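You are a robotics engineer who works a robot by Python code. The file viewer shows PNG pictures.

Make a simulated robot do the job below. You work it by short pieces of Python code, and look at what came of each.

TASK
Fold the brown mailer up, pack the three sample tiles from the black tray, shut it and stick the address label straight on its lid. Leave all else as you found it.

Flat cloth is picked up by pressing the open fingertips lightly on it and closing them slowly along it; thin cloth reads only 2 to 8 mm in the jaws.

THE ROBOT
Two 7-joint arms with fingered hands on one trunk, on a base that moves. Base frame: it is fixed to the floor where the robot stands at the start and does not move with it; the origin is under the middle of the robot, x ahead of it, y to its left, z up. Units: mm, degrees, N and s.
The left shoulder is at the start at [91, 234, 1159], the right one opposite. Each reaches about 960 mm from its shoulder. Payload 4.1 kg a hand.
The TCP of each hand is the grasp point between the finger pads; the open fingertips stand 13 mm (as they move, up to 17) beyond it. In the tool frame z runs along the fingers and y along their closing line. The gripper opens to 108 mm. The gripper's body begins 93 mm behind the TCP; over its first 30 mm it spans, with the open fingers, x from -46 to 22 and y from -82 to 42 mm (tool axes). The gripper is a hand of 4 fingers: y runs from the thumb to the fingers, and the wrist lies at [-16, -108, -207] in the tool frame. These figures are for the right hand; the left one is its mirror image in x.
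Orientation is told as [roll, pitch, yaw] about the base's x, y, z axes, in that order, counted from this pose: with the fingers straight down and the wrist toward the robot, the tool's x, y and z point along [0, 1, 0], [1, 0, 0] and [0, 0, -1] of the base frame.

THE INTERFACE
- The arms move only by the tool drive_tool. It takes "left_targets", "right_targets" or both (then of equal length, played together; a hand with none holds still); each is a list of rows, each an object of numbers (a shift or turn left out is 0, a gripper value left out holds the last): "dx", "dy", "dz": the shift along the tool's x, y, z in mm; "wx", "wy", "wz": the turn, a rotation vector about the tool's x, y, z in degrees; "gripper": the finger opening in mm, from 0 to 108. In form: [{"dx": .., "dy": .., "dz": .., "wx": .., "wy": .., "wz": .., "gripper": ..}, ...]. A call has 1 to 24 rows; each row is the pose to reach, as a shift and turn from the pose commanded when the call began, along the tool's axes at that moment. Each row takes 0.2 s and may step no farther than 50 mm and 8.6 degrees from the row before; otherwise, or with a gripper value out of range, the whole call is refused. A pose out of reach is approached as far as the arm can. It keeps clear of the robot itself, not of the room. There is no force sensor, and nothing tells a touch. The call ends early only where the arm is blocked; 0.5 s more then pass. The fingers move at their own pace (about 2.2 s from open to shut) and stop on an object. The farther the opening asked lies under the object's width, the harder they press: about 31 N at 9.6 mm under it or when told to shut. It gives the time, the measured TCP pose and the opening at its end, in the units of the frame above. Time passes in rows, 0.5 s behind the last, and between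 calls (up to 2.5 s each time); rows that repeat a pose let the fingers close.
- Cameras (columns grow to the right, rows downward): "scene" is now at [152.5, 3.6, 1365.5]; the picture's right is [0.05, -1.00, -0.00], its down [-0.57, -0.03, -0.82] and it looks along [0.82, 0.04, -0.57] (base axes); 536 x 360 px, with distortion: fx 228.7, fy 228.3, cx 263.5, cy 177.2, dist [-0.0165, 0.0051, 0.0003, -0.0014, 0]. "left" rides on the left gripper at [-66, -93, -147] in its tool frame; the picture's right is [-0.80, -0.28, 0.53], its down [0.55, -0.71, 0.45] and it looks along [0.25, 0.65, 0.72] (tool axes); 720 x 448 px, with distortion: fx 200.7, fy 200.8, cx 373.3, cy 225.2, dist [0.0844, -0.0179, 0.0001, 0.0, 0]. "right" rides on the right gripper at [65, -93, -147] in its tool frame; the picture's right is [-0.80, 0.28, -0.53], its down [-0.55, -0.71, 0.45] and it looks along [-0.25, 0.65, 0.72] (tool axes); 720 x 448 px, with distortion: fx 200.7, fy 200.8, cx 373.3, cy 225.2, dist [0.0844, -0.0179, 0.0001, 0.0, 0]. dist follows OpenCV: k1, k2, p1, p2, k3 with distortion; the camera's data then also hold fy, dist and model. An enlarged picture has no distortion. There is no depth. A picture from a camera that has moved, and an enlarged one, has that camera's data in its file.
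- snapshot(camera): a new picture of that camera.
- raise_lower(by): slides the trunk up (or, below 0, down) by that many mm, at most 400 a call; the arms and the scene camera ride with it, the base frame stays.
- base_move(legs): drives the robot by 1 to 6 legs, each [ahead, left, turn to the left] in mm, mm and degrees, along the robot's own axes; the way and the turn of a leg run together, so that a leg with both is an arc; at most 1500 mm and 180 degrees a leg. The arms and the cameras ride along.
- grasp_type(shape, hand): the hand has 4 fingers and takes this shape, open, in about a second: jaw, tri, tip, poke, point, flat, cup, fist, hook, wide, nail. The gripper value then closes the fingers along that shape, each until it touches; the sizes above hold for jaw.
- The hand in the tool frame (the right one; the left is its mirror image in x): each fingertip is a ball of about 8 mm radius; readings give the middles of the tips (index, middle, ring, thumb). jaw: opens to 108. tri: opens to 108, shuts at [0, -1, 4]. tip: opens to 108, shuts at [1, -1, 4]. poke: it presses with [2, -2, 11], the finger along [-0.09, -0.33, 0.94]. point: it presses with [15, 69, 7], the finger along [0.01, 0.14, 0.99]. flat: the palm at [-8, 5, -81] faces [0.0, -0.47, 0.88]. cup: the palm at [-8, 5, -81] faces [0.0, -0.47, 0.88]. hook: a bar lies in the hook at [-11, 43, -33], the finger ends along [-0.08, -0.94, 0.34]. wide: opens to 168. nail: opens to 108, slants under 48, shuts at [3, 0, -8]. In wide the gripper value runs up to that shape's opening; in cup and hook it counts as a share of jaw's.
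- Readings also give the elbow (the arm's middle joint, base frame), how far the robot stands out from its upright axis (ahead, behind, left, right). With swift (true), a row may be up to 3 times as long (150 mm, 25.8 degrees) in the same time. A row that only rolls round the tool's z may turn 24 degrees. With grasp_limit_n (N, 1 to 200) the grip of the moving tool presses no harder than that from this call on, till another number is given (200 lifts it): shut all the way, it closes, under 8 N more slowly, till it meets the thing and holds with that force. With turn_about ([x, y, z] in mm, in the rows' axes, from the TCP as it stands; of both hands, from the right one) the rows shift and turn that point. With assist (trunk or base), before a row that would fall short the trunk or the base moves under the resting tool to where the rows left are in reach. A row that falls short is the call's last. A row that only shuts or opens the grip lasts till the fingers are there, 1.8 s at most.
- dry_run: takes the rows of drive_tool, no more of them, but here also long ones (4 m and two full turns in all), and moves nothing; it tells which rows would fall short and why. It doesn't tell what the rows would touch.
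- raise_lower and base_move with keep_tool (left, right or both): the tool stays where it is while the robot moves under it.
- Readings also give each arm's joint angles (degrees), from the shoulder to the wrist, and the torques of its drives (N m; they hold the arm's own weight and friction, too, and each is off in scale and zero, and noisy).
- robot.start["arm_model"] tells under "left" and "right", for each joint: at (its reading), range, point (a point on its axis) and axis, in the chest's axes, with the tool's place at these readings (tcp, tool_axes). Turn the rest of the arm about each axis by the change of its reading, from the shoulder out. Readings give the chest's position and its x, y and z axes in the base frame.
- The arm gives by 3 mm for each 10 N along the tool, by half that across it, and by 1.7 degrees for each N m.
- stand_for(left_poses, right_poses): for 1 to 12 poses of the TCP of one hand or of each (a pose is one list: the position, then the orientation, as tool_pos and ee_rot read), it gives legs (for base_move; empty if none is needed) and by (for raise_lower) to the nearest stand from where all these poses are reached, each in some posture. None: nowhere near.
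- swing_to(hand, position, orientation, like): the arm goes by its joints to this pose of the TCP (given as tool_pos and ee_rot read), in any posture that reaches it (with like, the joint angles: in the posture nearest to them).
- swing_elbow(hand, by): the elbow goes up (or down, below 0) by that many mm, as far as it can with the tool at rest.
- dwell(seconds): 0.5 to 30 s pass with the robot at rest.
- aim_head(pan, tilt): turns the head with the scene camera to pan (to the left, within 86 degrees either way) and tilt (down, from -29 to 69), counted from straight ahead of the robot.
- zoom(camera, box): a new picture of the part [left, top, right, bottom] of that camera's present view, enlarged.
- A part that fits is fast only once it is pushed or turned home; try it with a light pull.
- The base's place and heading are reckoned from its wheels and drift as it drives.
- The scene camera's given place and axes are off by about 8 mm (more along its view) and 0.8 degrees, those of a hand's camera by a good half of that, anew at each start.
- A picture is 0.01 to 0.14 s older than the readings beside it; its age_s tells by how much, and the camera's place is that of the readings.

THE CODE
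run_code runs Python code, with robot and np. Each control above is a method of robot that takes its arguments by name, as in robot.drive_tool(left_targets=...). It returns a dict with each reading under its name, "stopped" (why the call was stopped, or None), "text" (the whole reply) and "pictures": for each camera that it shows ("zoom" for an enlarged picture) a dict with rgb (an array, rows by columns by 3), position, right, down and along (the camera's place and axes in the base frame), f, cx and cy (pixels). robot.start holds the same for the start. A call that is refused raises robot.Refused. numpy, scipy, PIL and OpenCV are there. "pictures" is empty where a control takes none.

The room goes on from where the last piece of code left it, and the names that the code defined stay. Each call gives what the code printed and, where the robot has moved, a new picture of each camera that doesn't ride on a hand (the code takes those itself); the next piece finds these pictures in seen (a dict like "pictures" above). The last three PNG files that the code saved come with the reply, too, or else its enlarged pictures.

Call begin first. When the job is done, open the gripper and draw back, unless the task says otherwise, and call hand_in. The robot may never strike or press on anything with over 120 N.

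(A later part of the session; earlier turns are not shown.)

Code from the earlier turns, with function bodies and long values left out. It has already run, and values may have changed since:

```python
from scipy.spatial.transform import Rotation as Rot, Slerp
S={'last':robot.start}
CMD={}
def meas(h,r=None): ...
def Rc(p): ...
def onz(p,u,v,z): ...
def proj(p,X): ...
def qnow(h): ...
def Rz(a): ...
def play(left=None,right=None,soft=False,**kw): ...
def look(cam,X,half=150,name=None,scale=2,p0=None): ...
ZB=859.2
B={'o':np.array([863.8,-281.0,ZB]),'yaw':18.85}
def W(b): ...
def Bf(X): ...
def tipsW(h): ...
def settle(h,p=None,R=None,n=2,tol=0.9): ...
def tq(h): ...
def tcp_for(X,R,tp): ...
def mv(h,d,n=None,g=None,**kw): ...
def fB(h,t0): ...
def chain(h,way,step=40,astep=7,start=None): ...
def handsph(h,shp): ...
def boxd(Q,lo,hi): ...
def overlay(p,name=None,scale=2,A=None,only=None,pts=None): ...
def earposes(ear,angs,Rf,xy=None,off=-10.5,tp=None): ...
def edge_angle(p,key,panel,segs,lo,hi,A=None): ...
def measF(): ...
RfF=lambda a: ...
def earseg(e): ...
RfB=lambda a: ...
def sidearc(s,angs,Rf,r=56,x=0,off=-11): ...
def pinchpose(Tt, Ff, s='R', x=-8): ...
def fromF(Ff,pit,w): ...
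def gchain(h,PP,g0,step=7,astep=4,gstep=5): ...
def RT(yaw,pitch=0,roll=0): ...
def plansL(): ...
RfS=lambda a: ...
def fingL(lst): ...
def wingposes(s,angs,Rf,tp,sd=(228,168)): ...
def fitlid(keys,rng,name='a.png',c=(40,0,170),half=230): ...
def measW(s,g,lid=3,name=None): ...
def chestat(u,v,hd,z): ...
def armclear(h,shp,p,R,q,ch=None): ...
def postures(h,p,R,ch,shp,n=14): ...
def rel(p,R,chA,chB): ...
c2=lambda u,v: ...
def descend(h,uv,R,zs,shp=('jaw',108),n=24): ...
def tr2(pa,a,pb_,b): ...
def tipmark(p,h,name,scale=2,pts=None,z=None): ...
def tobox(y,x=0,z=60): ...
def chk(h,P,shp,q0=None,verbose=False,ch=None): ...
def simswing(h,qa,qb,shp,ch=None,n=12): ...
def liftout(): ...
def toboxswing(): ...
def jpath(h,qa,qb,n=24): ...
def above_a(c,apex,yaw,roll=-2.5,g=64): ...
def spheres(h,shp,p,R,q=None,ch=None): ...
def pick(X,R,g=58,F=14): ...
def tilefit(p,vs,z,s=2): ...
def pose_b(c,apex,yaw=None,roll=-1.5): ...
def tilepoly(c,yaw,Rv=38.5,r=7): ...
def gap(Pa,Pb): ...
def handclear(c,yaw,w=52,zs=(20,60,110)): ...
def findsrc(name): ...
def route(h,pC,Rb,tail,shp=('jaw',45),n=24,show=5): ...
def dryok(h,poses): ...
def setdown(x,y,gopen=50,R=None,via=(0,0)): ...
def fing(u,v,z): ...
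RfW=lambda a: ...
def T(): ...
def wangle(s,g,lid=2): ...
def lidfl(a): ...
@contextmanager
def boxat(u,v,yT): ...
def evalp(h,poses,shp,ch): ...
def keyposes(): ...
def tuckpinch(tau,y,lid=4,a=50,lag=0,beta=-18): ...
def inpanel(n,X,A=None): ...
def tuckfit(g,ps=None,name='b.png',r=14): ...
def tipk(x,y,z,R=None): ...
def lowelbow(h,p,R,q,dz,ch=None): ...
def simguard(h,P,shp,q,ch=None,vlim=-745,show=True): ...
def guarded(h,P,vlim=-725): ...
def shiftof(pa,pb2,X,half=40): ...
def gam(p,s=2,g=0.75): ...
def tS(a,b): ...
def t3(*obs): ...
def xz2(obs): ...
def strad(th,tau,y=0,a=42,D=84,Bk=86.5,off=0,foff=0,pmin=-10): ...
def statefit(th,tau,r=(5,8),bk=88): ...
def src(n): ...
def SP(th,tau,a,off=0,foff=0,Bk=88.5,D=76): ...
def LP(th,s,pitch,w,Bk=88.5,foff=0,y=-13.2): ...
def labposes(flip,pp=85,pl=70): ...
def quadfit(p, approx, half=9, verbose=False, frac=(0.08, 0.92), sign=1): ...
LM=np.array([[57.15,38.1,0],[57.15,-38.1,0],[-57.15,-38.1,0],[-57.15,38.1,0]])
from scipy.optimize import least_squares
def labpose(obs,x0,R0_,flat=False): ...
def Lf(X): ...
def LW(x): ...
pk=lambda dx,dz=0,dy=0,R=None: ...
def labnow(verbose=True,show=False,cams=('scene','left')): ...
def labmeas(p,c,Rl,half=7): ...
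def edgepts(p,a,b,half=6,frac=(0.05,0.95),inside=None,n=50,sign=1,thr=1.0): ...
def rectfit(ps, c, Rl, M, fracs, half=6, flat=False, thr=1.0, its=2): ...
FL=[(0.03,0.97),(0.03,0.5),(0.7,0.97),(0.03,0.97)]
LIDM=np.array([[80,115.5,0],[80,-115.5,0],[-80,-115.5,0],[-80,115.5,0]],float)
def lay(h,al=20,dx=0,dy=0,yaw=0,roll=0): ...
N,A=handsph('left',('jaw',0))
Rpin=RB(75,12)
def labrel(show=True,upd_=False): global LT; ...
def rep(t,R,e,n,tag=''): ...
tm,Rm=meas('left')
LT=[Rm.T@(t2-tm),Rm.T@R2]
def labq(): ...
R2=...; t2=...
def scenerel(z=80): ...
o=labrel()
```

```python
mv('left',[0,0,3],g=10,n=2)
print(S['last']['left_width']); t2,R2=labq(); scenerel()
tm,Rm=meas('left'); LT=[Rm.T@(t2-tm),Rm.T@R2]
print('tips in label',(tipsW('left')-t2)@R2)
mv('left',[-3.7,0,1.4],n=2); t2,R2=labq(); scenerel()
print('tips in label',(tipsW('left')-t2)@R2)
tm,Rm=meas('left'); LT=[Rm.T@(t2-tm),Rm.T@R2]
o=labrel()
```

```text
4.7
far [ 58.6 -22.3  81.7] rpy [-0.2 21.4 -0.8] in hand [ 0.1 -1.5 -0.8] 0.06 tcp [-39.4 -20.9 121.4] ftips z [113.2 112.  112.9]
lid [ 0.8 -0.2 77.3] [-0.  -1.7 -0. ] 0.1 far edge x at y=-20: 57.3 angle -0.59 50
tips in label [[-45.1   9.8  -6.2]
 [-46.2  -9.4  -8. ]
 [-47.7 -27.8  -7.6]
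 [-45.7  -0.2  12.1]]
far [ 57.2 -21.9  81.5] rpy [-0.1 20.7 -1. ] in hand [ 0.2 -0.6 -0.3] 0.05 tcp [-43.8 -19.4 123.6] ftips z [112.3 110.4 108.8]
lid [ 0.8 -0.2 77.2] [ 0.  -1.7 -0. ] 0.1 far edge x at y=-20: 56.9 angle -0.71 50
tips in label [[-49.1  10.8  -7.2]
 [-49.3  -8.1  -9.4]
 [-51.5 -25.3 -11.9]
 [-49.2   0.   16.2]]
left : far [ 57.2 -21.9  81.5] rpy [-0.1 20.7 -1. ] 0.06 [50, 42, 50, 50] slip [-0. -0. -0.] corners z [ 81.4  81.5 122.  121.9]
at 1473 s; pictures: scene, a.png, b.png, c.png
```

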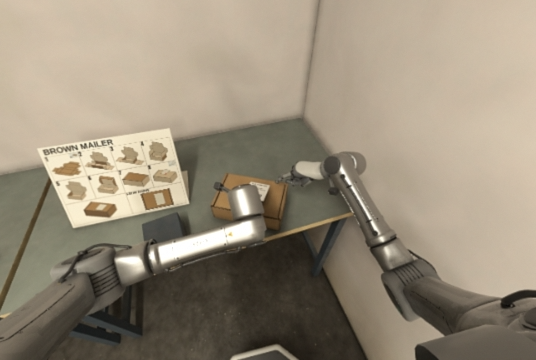

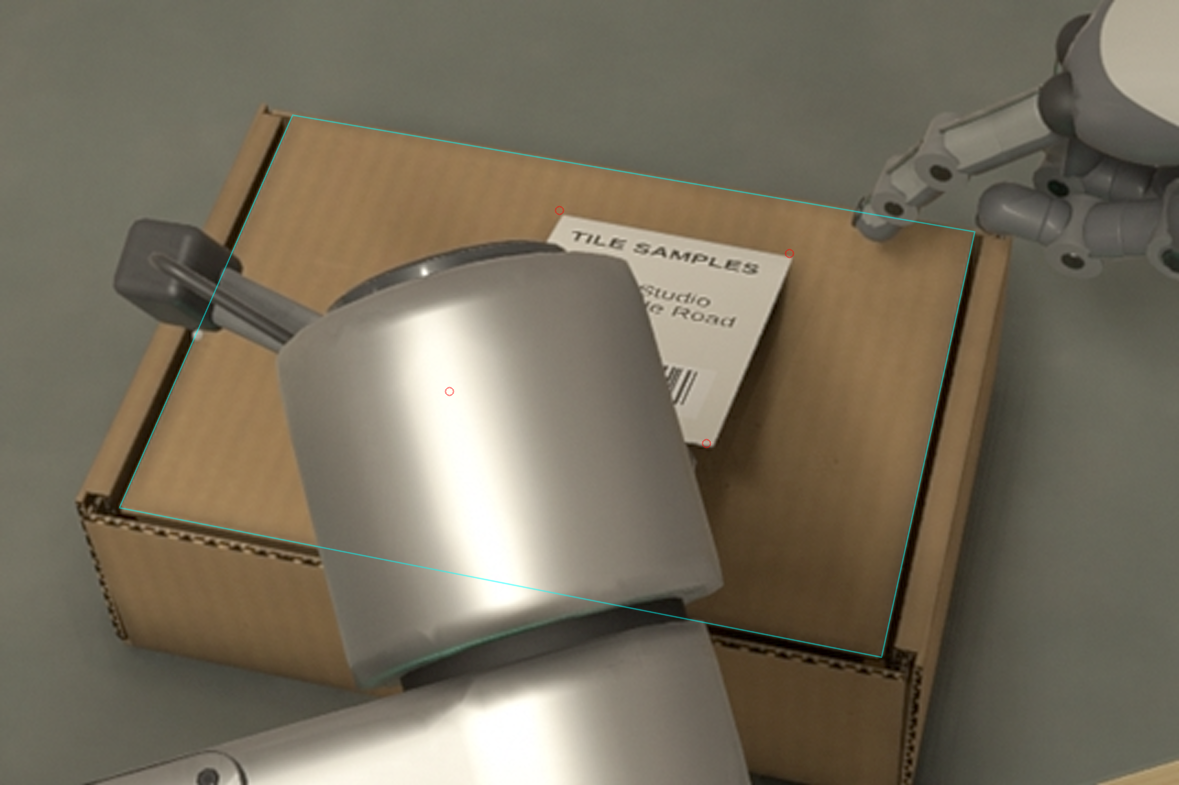

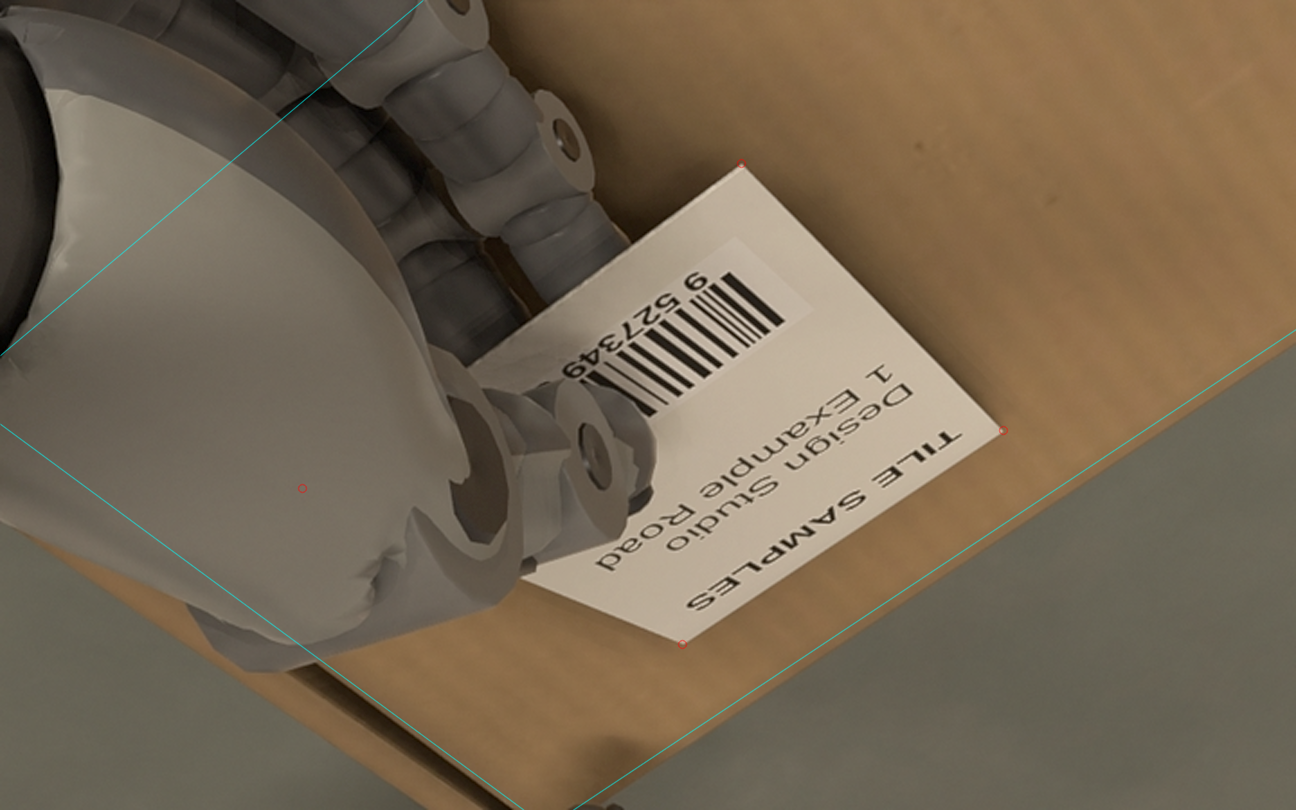

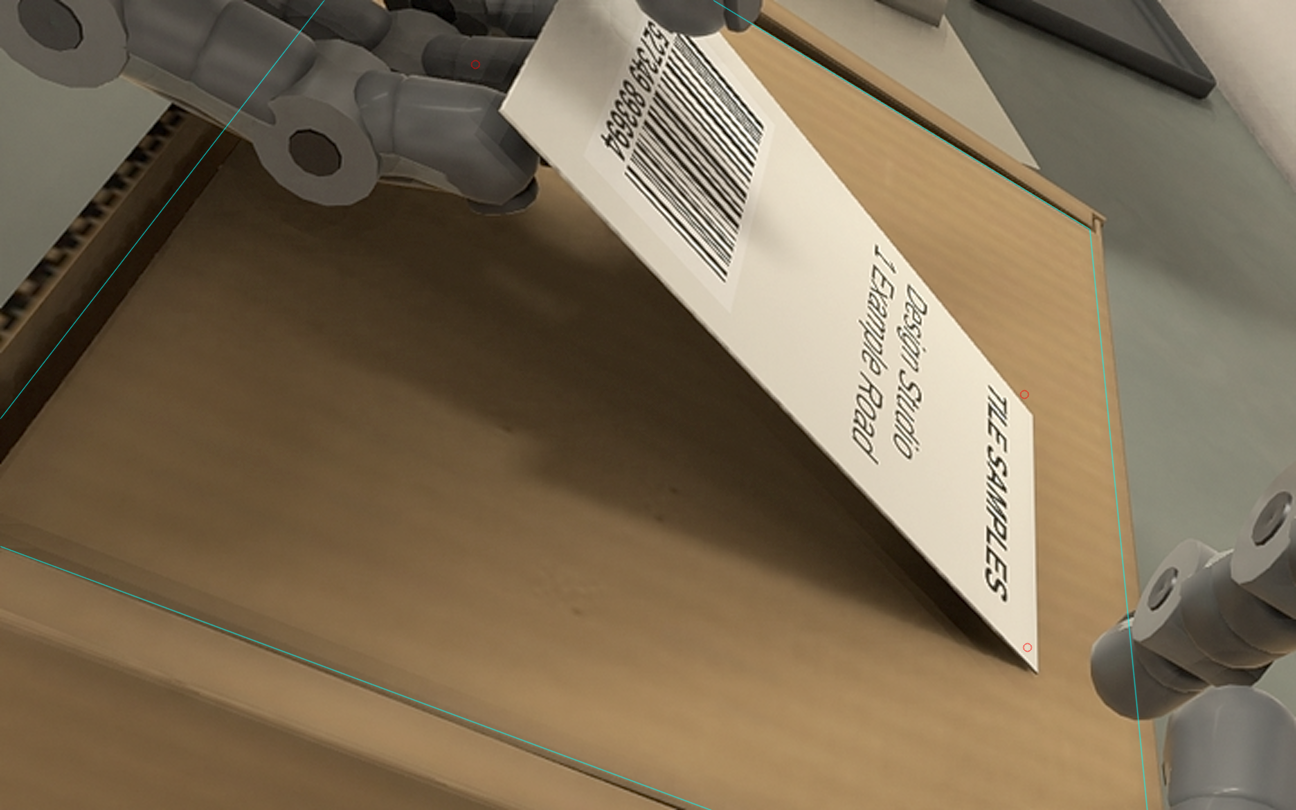

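```python
ftl=np.array(S['last']['left_fingertips']); tipc=(ftl[0]+ftl[1])/2
p0,Ra=CMD['left']; X0=p0+Ra@tipc; Rb=Rz(B['yaw'])
N,A=handsph('left',('jaw',10))
def low(da,d): 
    R=Rb@Rot.from_euler('y',da,degrees=True).as_matrix()@Rb.T@Ra; return (tcp_for(X0+Rb@np.array(d,float),R,tipc),R)
steps=[low(5,[-1.5,-1.2,-3.5]),low(10,[-3,-1.2,-8]),low(15,[-4.5,-1.2,-12.5]),low(20,[-6,-1.2,-17])]
for p_,R_ in steps:
    C=Bf(p_+A[:,:3]@R_.T); d=np.minimum(boxd(C,[-88,-127,0],[-83,127,83]),boxd(C,[-80,-127,0],[83,127,80]))-A[:,3]; i=d.argmin(); print(round(d[i],1),N[i],C[i])
q=chk('left',steps,('jaw',10))
def labq2(al):
    Rl=Rb@Rot.from_euler('y',al,degrees=True).as_matrix(); c=W([57,-21.5,81.7])-Rl@[57.15,0,0]; pL=look('left',c,95)
    t2,R2,e,n=rectfit([pL],c,Rl,LM,[[(0.03,.97),(0.03,.3),(0.72,.97),(0.03,.97)]],half=14,its=3)
    print('far',Bf(t2+R2@[57.15,0,0]),'rpy',Rot.from_matrix(Rb.T@R2).as_euler('xyz',degrees=True),round(e,2),'tips in label',((tipsW('left')-t2)@R2)[[0,1,3]].round().tolist()); return pL,t2,R2
for s_,al in zip(steps[:2],(18.7,16.2)):
    play(left=chain('left',[s_],step=3,astep=2.5)); pL,t2,R2=labq2(al); p=scenerel()
pR=look('right',W([-20,-20,95]),110)
for p_,nm,s in ((p,'a',2.2),(pL,'b',1.8),(pR,'c',1.8)): overlay(p_,nm+'.png',s,only=[],pts=t2+LM@R2.T)
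```

```text
8.3 mid [-92.5 -27.4 100.8]
7.2 mid [-85.  -27.9  99.9]
6.0 mid [-86.7 -27.9  98.7]
3.7 mid [-78.9 -28.5  95.4]
err 0.0 margin j6:26 clear 131 table palm q [  51.   11.  -69.   87.   41.  -89. -130.] elbow [ 441.  -82. 1186.]
far [ 59.  -21.5  82.3] rpy [-0.1 19.  -0.2] 0.05 tips in label [[-51.0, 9.0, -7.0], [-51.0, -9.0, -9.0], [-48.0, -1.0, 16.0]]
lid [ 0.9 -0.2 76.9] [-0.  -1.7 -0.1] 0.14 far edge x at y=-20: 57.5 angle -0.17 24
far [ 58.5 -21.   80. ] rpy [-0.  16.2 -1.1] 0.04 tips in label [[-51.0, 9.0, -5.0], [-52.0, -10.0, -7.0], [-46.0, -2.0, 18.0]]
lid [ 1.1 -0.1 76.7] [-0.  -1.7 -0.1] 0.11 far edge x at y=-20: 58.1 angle -1.52 13
at 1475 s; pictures: scene, a.png, b.png, c.png
```

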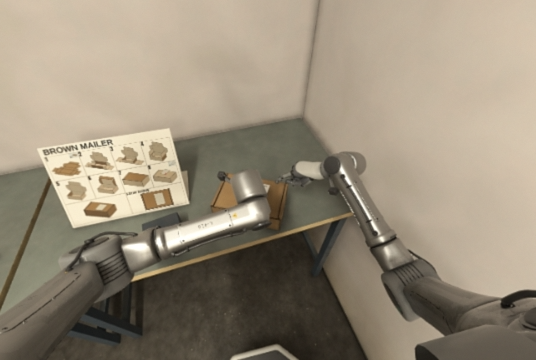

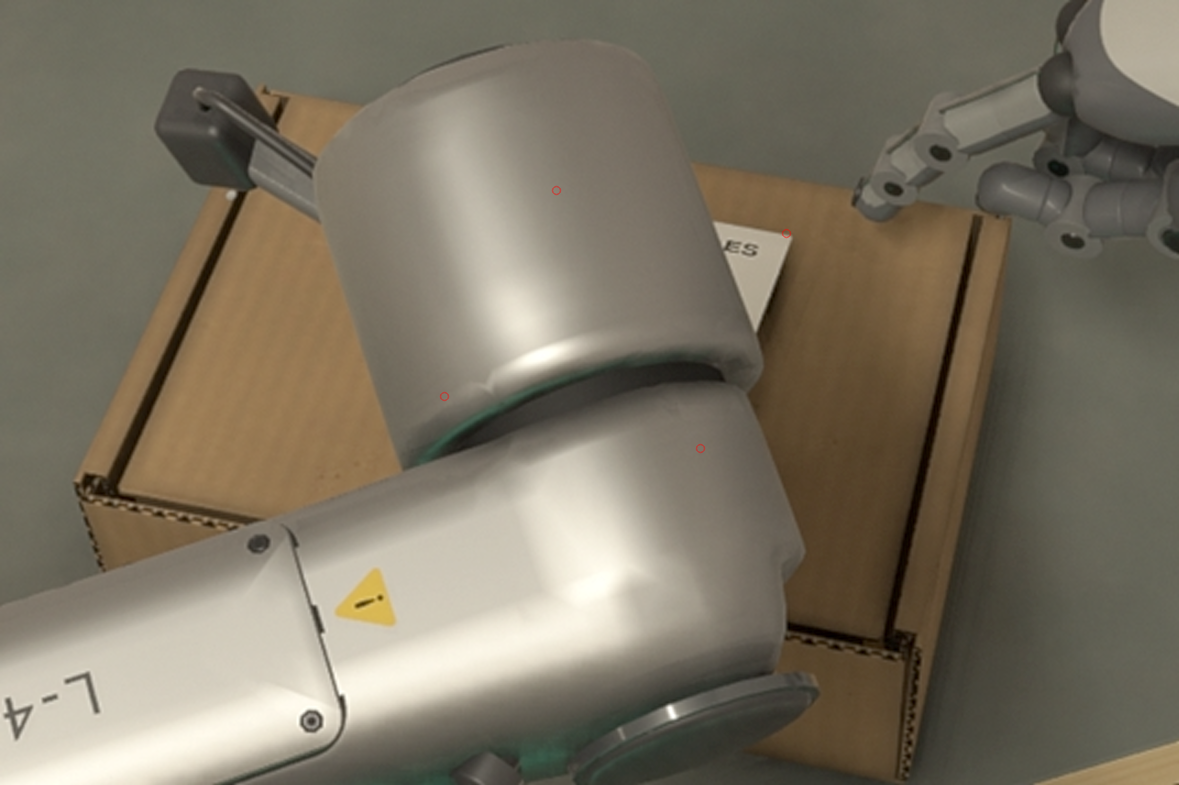

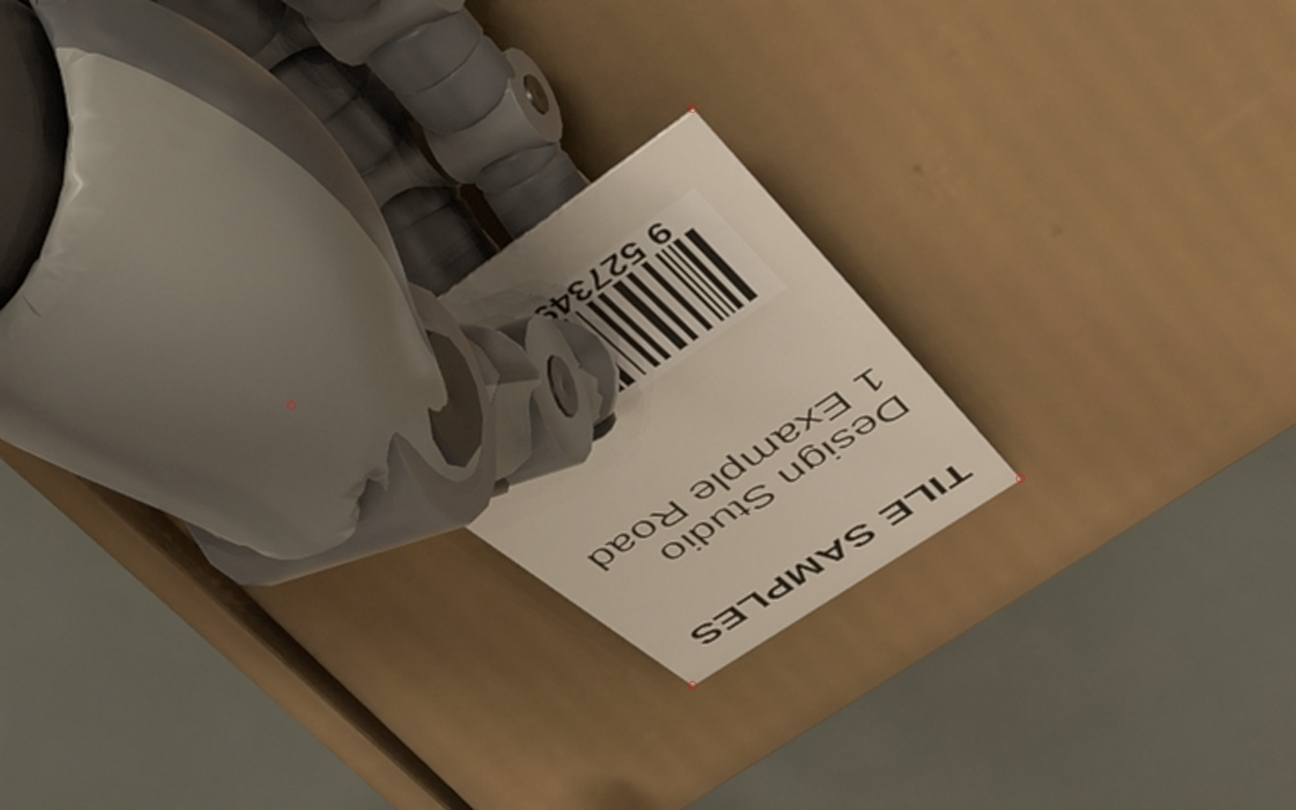

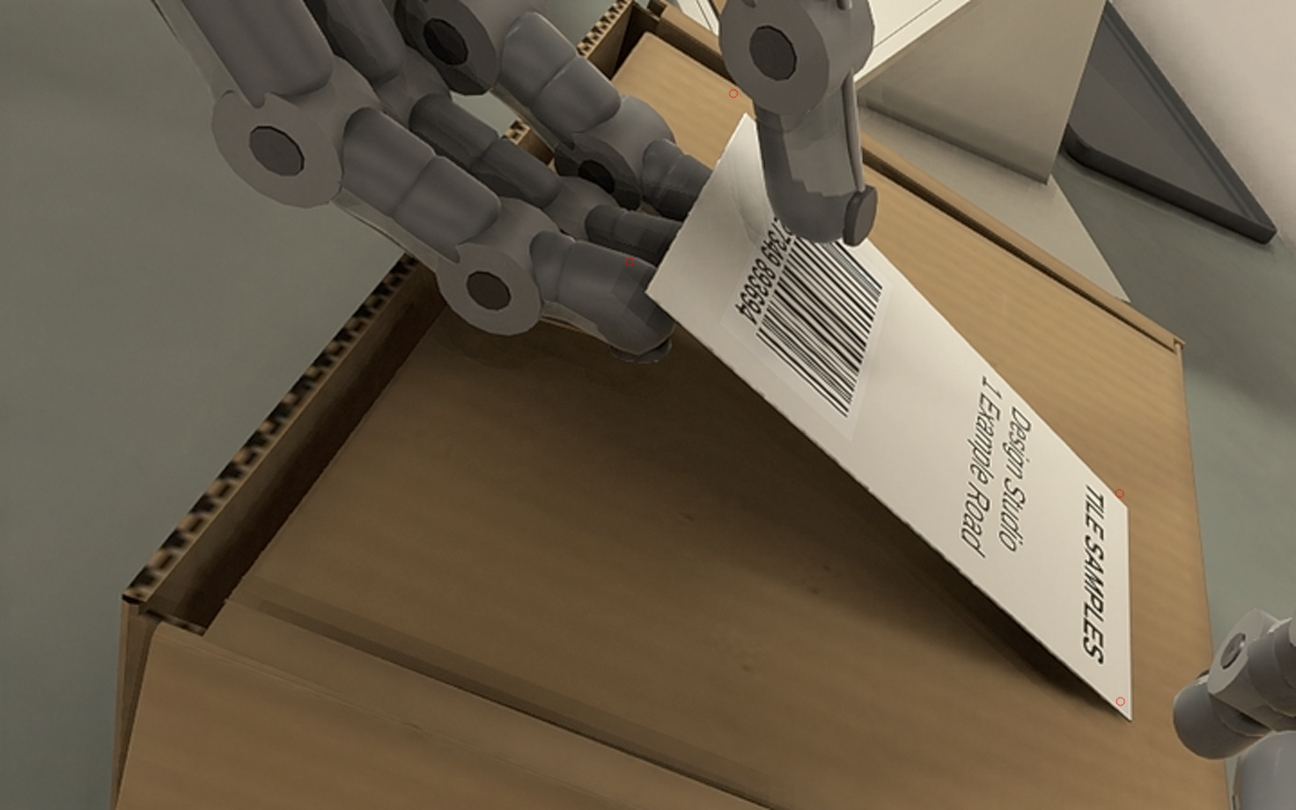

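```python
def backedge(p,z=82):
    q=dict(p); f=p['rgb'].astype('f'); q['rgb']=np.repeat(((f[...,0]-f[...,2])*3)[...,None],3,2)
    a,b=proj(p,W(np.array([[83,70,z],[83,-70,z]]))); e=edgepts(q,a,b,10,(0,1),proj(p,W([0,0,z]))[0],n=80,thr=1.5)
    X=Bf(np.array([onz(p,u,v,ZB+z) for u,v in e])); r=least_squares(lambda k:np.polyval(k,X[:,1])-X[:,0],[0,83],loss='cauchy',f_scale=.2)
    return -np.degrees(np.arctan(r.x[0])),r.x[1],len(e)
def step(da,d,al):
    play(left=chain('left',[low(da,d)],step=3,astep=2.5)); pL,t2,R2=labq2(al); be=backedge(pL)
    y=Rot.from_matrix(Rb.T@R2).as_euler('xyz',degrees=True)[2]-be[0]; print('   back edge',np.round(be,2),'rel yaw',round(y,2),'gap',round(be[1]-Bf(t2+R2@[57.15,0,0])[0],1),'tips z',Bf(tipsW('left'))[:3,2]); return pL,t2,R2,y
print(backedge(pL))
pL,t2,R2,y=step(15,[-4.5,-2.8,-12.5],14)
dy=-2.8+np.clip(y*1.8,-2,2)
pL,t2,R2,y=step(20,[-6,dy,-16.5],12)
pR=look('right',W([-20,-20,90]),110)
for p_,nm,s in ((pL,'b',1.8),(pR,'c',1.8)): overlay(p_,nm+'.png',s,only=[],pts=t2+LM@R2.T)
```

```text
(np.float64(-0.05554681725715611), np.float64(79.66638813718566), 70)
far [ 59.7 -22.3  80.5] rpy [-0.1 13.8 -1. ] 0.04 tips in label [[-54.0, 7.0, -5.0], [-55.0, -12.0, -7.0], [-45.0, -3.0, 16.0]]
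   back edge [-0.  81.5 61. ] rel yaw -0.95 gap 21.8 tips z [101.6 100.2  99.6]
far [ 60.2 -20.5  80.9] rpy [-0.1 11.4  0.3] 0.05 tips in label [[-53.0, 6.0, -8.0], [-55.0, -13.0, -10.0], [-42.0, -5.0, 13.0]]
   back edge [ 0.1 81.8 52. ] rel yaw 0.17 gap 21.6 tips z [95.1 93.8 93.5]
at 1476 s; pictures: scene, b.png, c.png
```

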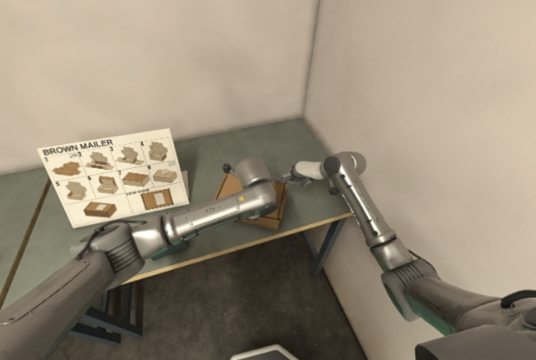

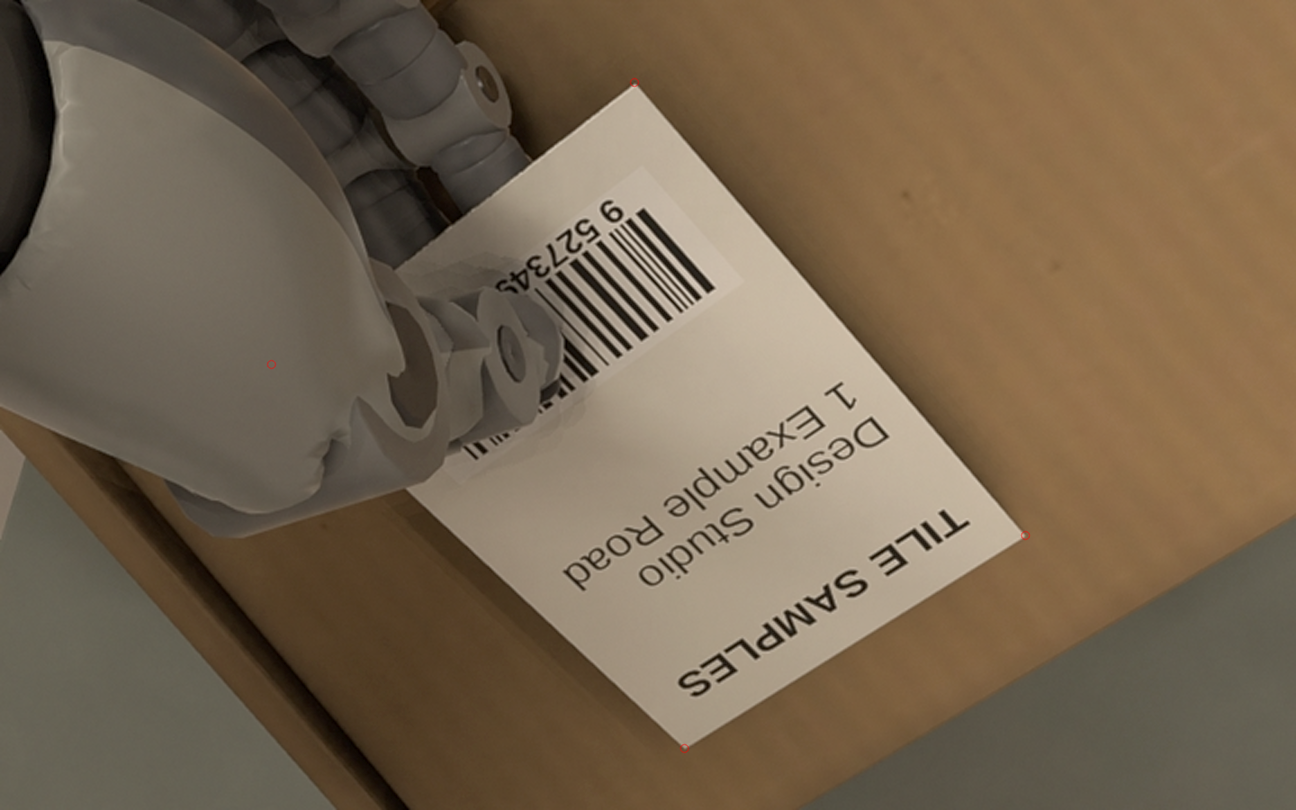

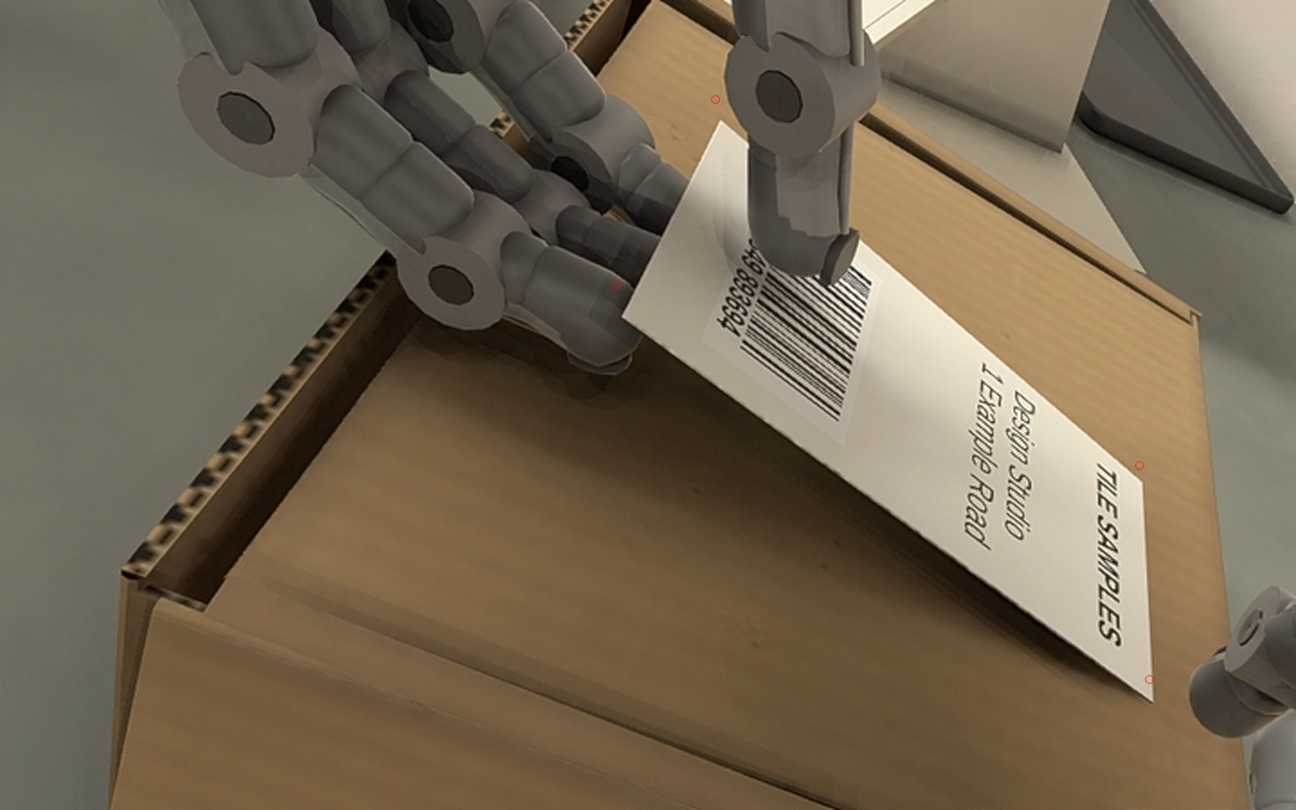

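```python
way=[low(20,[-10,dy,-16]),low(20,[-14,dy,-15]),low(20,[-18,dy,-14]),low(20,[-23,dy,-12.5])]
for p_,R_ in way:
    C=Bf(p_+A[:,:3]@R_.T); d=np.minimum(boxd(C,[-88,-127,0],[-83,127,83]),boxd(C,[-80,-127,0],[83,127,80]))-A[:,3]; i=d.argmin(); print(round(d[i],1),N[i],C[i])
pL,t2,R2,y=step(20,[-10,dy,-16],11)
play(left=chain('left',way[1:],step=2.5))
pL,t2,R2=labq2(-1.5); print(backedge(pL))
pR=look('right',W([-10,-20,85]),110)
for p_,nm,s in ((pL,'b',1.8),(pR,'c',1.8)): overlay(p_,nm+'.png',s,only=[],pts=t2+LM@R2.T)
```

```text
4.0 mid [-82.9 -31.8  96.4]
4.4 mid [-77.7 -32.3  95.3]
4.4 mid [-81.7 -32.3  96.3]
5.8 mid [-86.7 -32.3  97.8]
far [ 59.9 -21.   80.4] rpy [-0.2 11.5  0.1] 0.05 tips in label [[-57.0, 7.0, -6.0], [-59.0, -12.0, -7.0], [-46.0, -4.0, 15.0]]
   back edge [ 0.1 81.3 50. ] rel yaw -0.06 gap 21.4 tips z [97.4 96.2 95.9]
far [ 53.1 -22.1  80.5] rpy [ 0.  -1.7 -2.1] 0.03 tips in label [[-63.0, 4.0, 23.0], [-64.0, -15.0, 22.0], [-47.0, -6.0, 40.0]]
(np.float64(0.005417320358934102), np.float64(80.05627124206036), 32)
at 1479 s; pictures: scene, b.png, c.png
```

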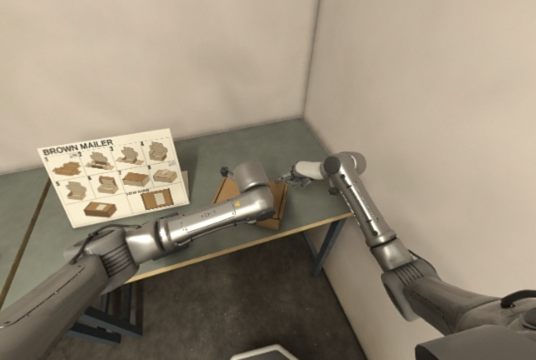

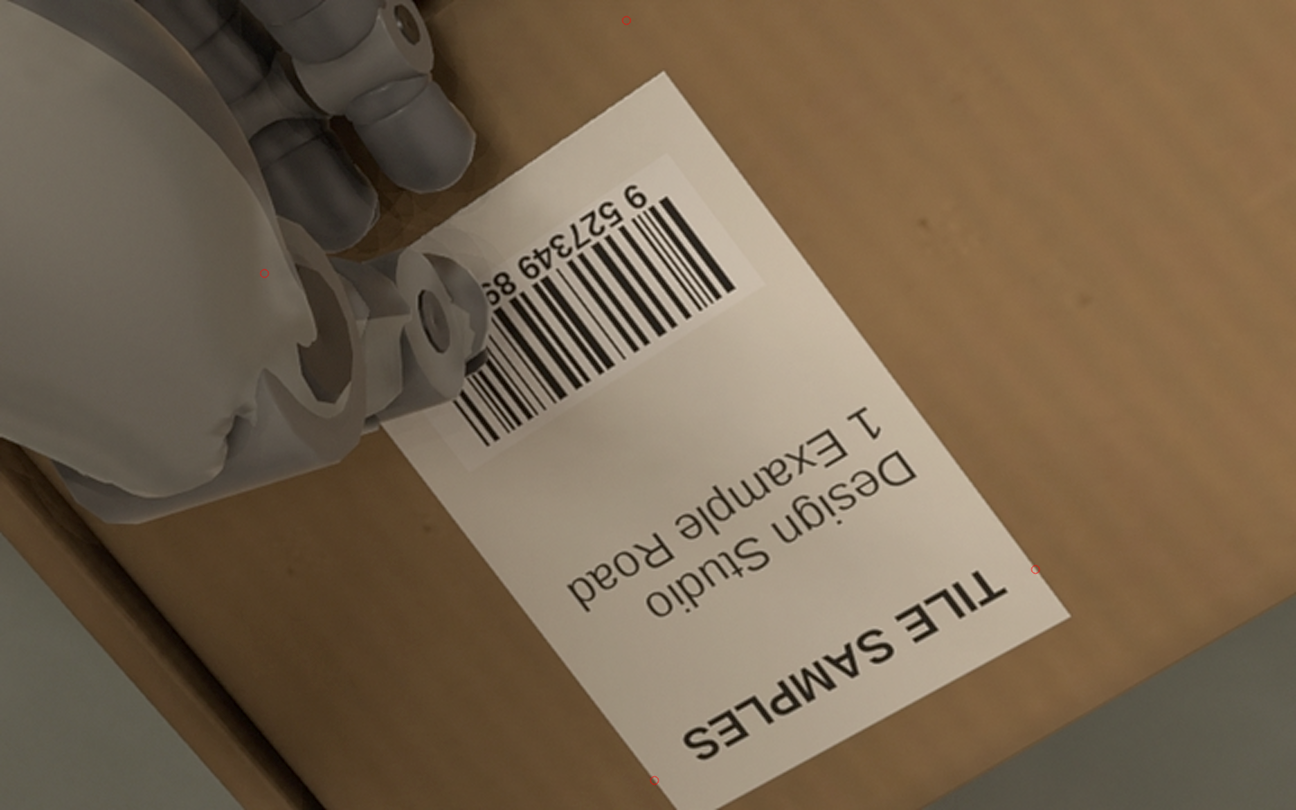

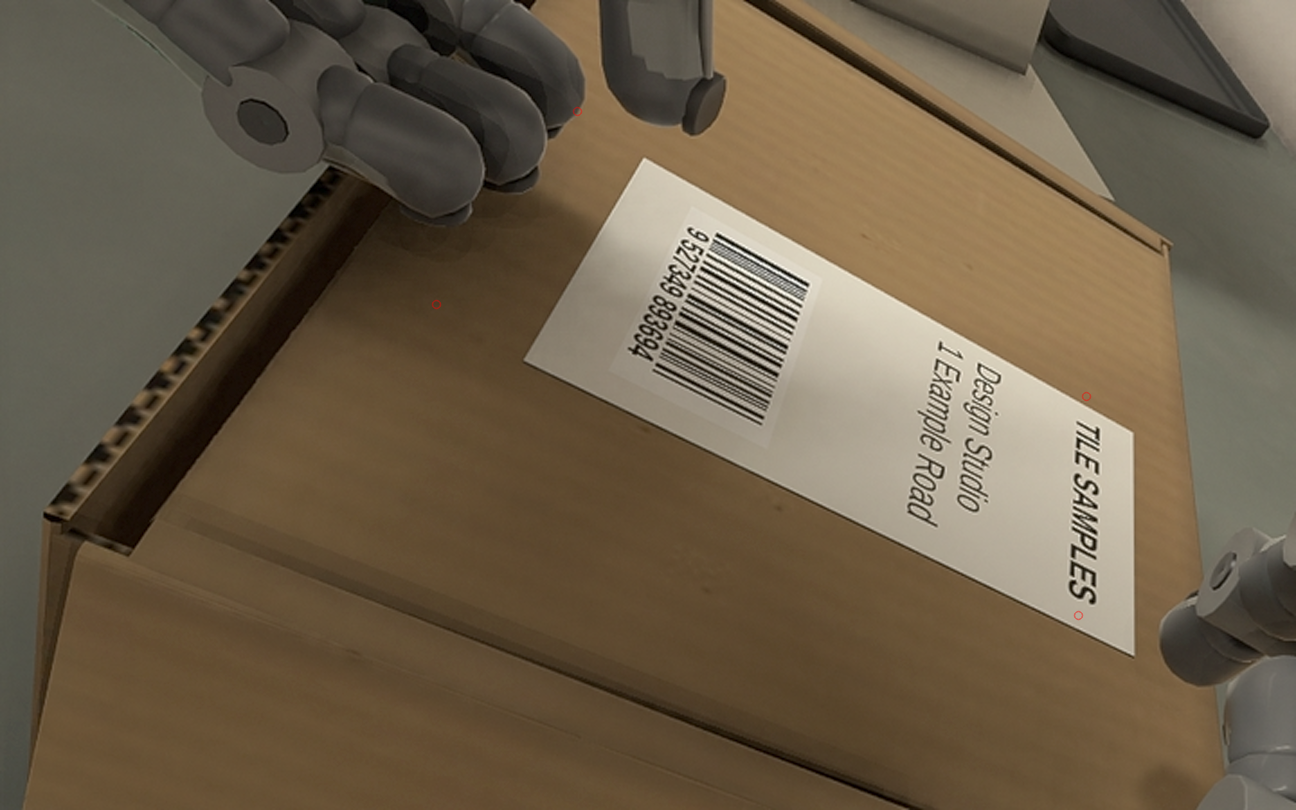

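```python
P=chain('left',[low(20,[-35,dy,10]),(CMD['left'][0]+Rb@[-70,90,45],low(0,[0,0,0])[1])],step=25,astep=5)
chk('left',P,('jaw',10)); play(left=P)
def final(show=True,c=(5,-22),yaw=-2):
    p=look('scene',W([0,0,80]),140); Rt=Rot.from_euler('y',-1.7,degrees=True).as_matrix()
    c1,R1,e,n=rectfit([p],W([0.8,0,77.3]),Rb@Rt,LIDM,[[(0.05,.95)]*4],half=4,thr=.5,its=3)
    t,R,e2,n2=rectfit([p],c1+R1@[c[0],c[1],1],R1@Rz(yaw),LM,[[(0.03,.97)]*4],half=12,its=3)
    # keep label on the lid plane
    o_,d_=p['position'],t-p['position']; s=((c1+R1[:,2]*0.8-o_)@R1[:,2])/(d_@R1[:,2]); tp=o_+d_*s
    print('lid',Bf(c1),Rot.from_matrix(Rb.T@R1).as_euler('xyz',degrees=True),round(e,2),'| label on lid',(t-c1)@R1,(tp-c1)@R1,'rpy',np.round(Rot.from_matrix(R1.T@R).as_euler('xyz',degrees=True),2).tolist(),round(e2,2),n2)
    if show: overlay(p,'a.png',2.2,only=[],pts=np.vstack([t+LM@R.T,c1+LIDM@R1.T]))
    return p,t,R
p,t,R=final()
```

```text
err 0.0 margin j6:20 clear 110 disp palm q [  36.   33.  -70.  118.   17.  -82. -124.] elbow [ 387.   80. 1162.]
lid [ 1.2 -0.3 76.6] [ 0. -2.  0.] 0.1 | label on lid [  5.7 -20.9   0.7] [  5.7 -20.9   0.8] rpy [0.07, 0.48, -2.11] 0.07 [50, 50, 50, 50]
at 1481 s; pictures: scene, a.png
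```

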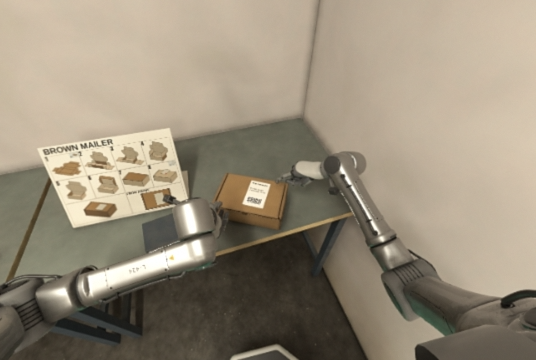

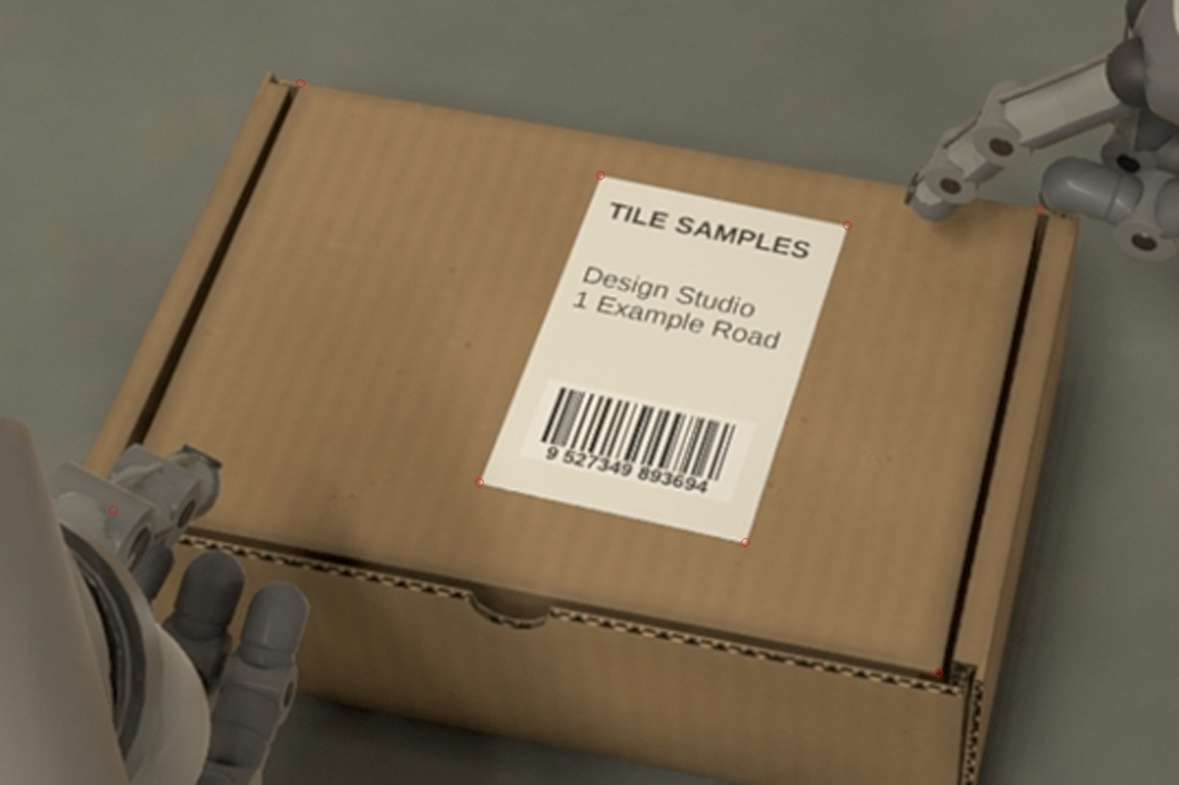

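```python
P=chain('right',[tipk(75,-40,108,Rpin),tipk(75,6,102,Rpin),tipk(75,6,95,Rpin)],step=25,astep=5)
simguard('right',P,'point',qnow('right'),vlim=-725,show=False)
guarded('right',P); settle('right',*tipk(75,6,94,Rpin))
t0=tq('right'); print(Bf(tipsW('right')))
for i in range(6):
    mv('right',[0,0,-1]); print(Bf(tipsW('right'))[0],Bf(CMD['right'][0])-Bf(meas('right')[0]),fB('right',t0))
pR=look('right',W([70,0,82]),50); pL=look('left',W([30,-10,82]),90)
overlay(pR,'c.png',1.8,only=[]); overlay(pL,'b.png',1.8,only=[]); p,t,R=final()
```

```text
margin 37 clear 127 wallR wrist drops 0
[ 26.  14.  -9.  82.  47. -64. -38.] [ 274. -616. 1100.]
[[ 74.3   1.1  93.3]
 [ 76.9 -89.8 137.2]
 [ 90.1 -98.  142.9]
 [ 68.  -38.  115. ]]
[74.7  2.  90.4] [-0.5  0.5  1. ] [ 0.7  0.3 -0.3]
[74.7  2.1 90.4] [-0.4  0.4 -0. ] [0.4 0.7 0.1]
[75.3  1.9 89.9] [-1.   0.7 -0.5] [ 0.9  1.9 -0.9]
[74.7  1.9 88.1] [-0.4  0.6  0.3] [ 1.1  1.9 -0.9]
[76.3  0.7 88.5] [-1.9  1.8 -1.1] [ 2.1  2.5 -1.9]
[75.9  0.7 89.1] [-1.8  1.5 -1.6] [ 1.4  1.6 -1.9]
lid [ 1.2 -0.1 76.2] [ 0.2 -1.9  0.1] 0.11 | label on lid [  5.4 -20.9   1.3] [  5.8 -20.8   0.8] rpy [-0.07, 0.42, -2.13] 0.05 [50, 50, 50, 50]
at 1489 s; pictures: scene, c.png, b.png, a.png
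```

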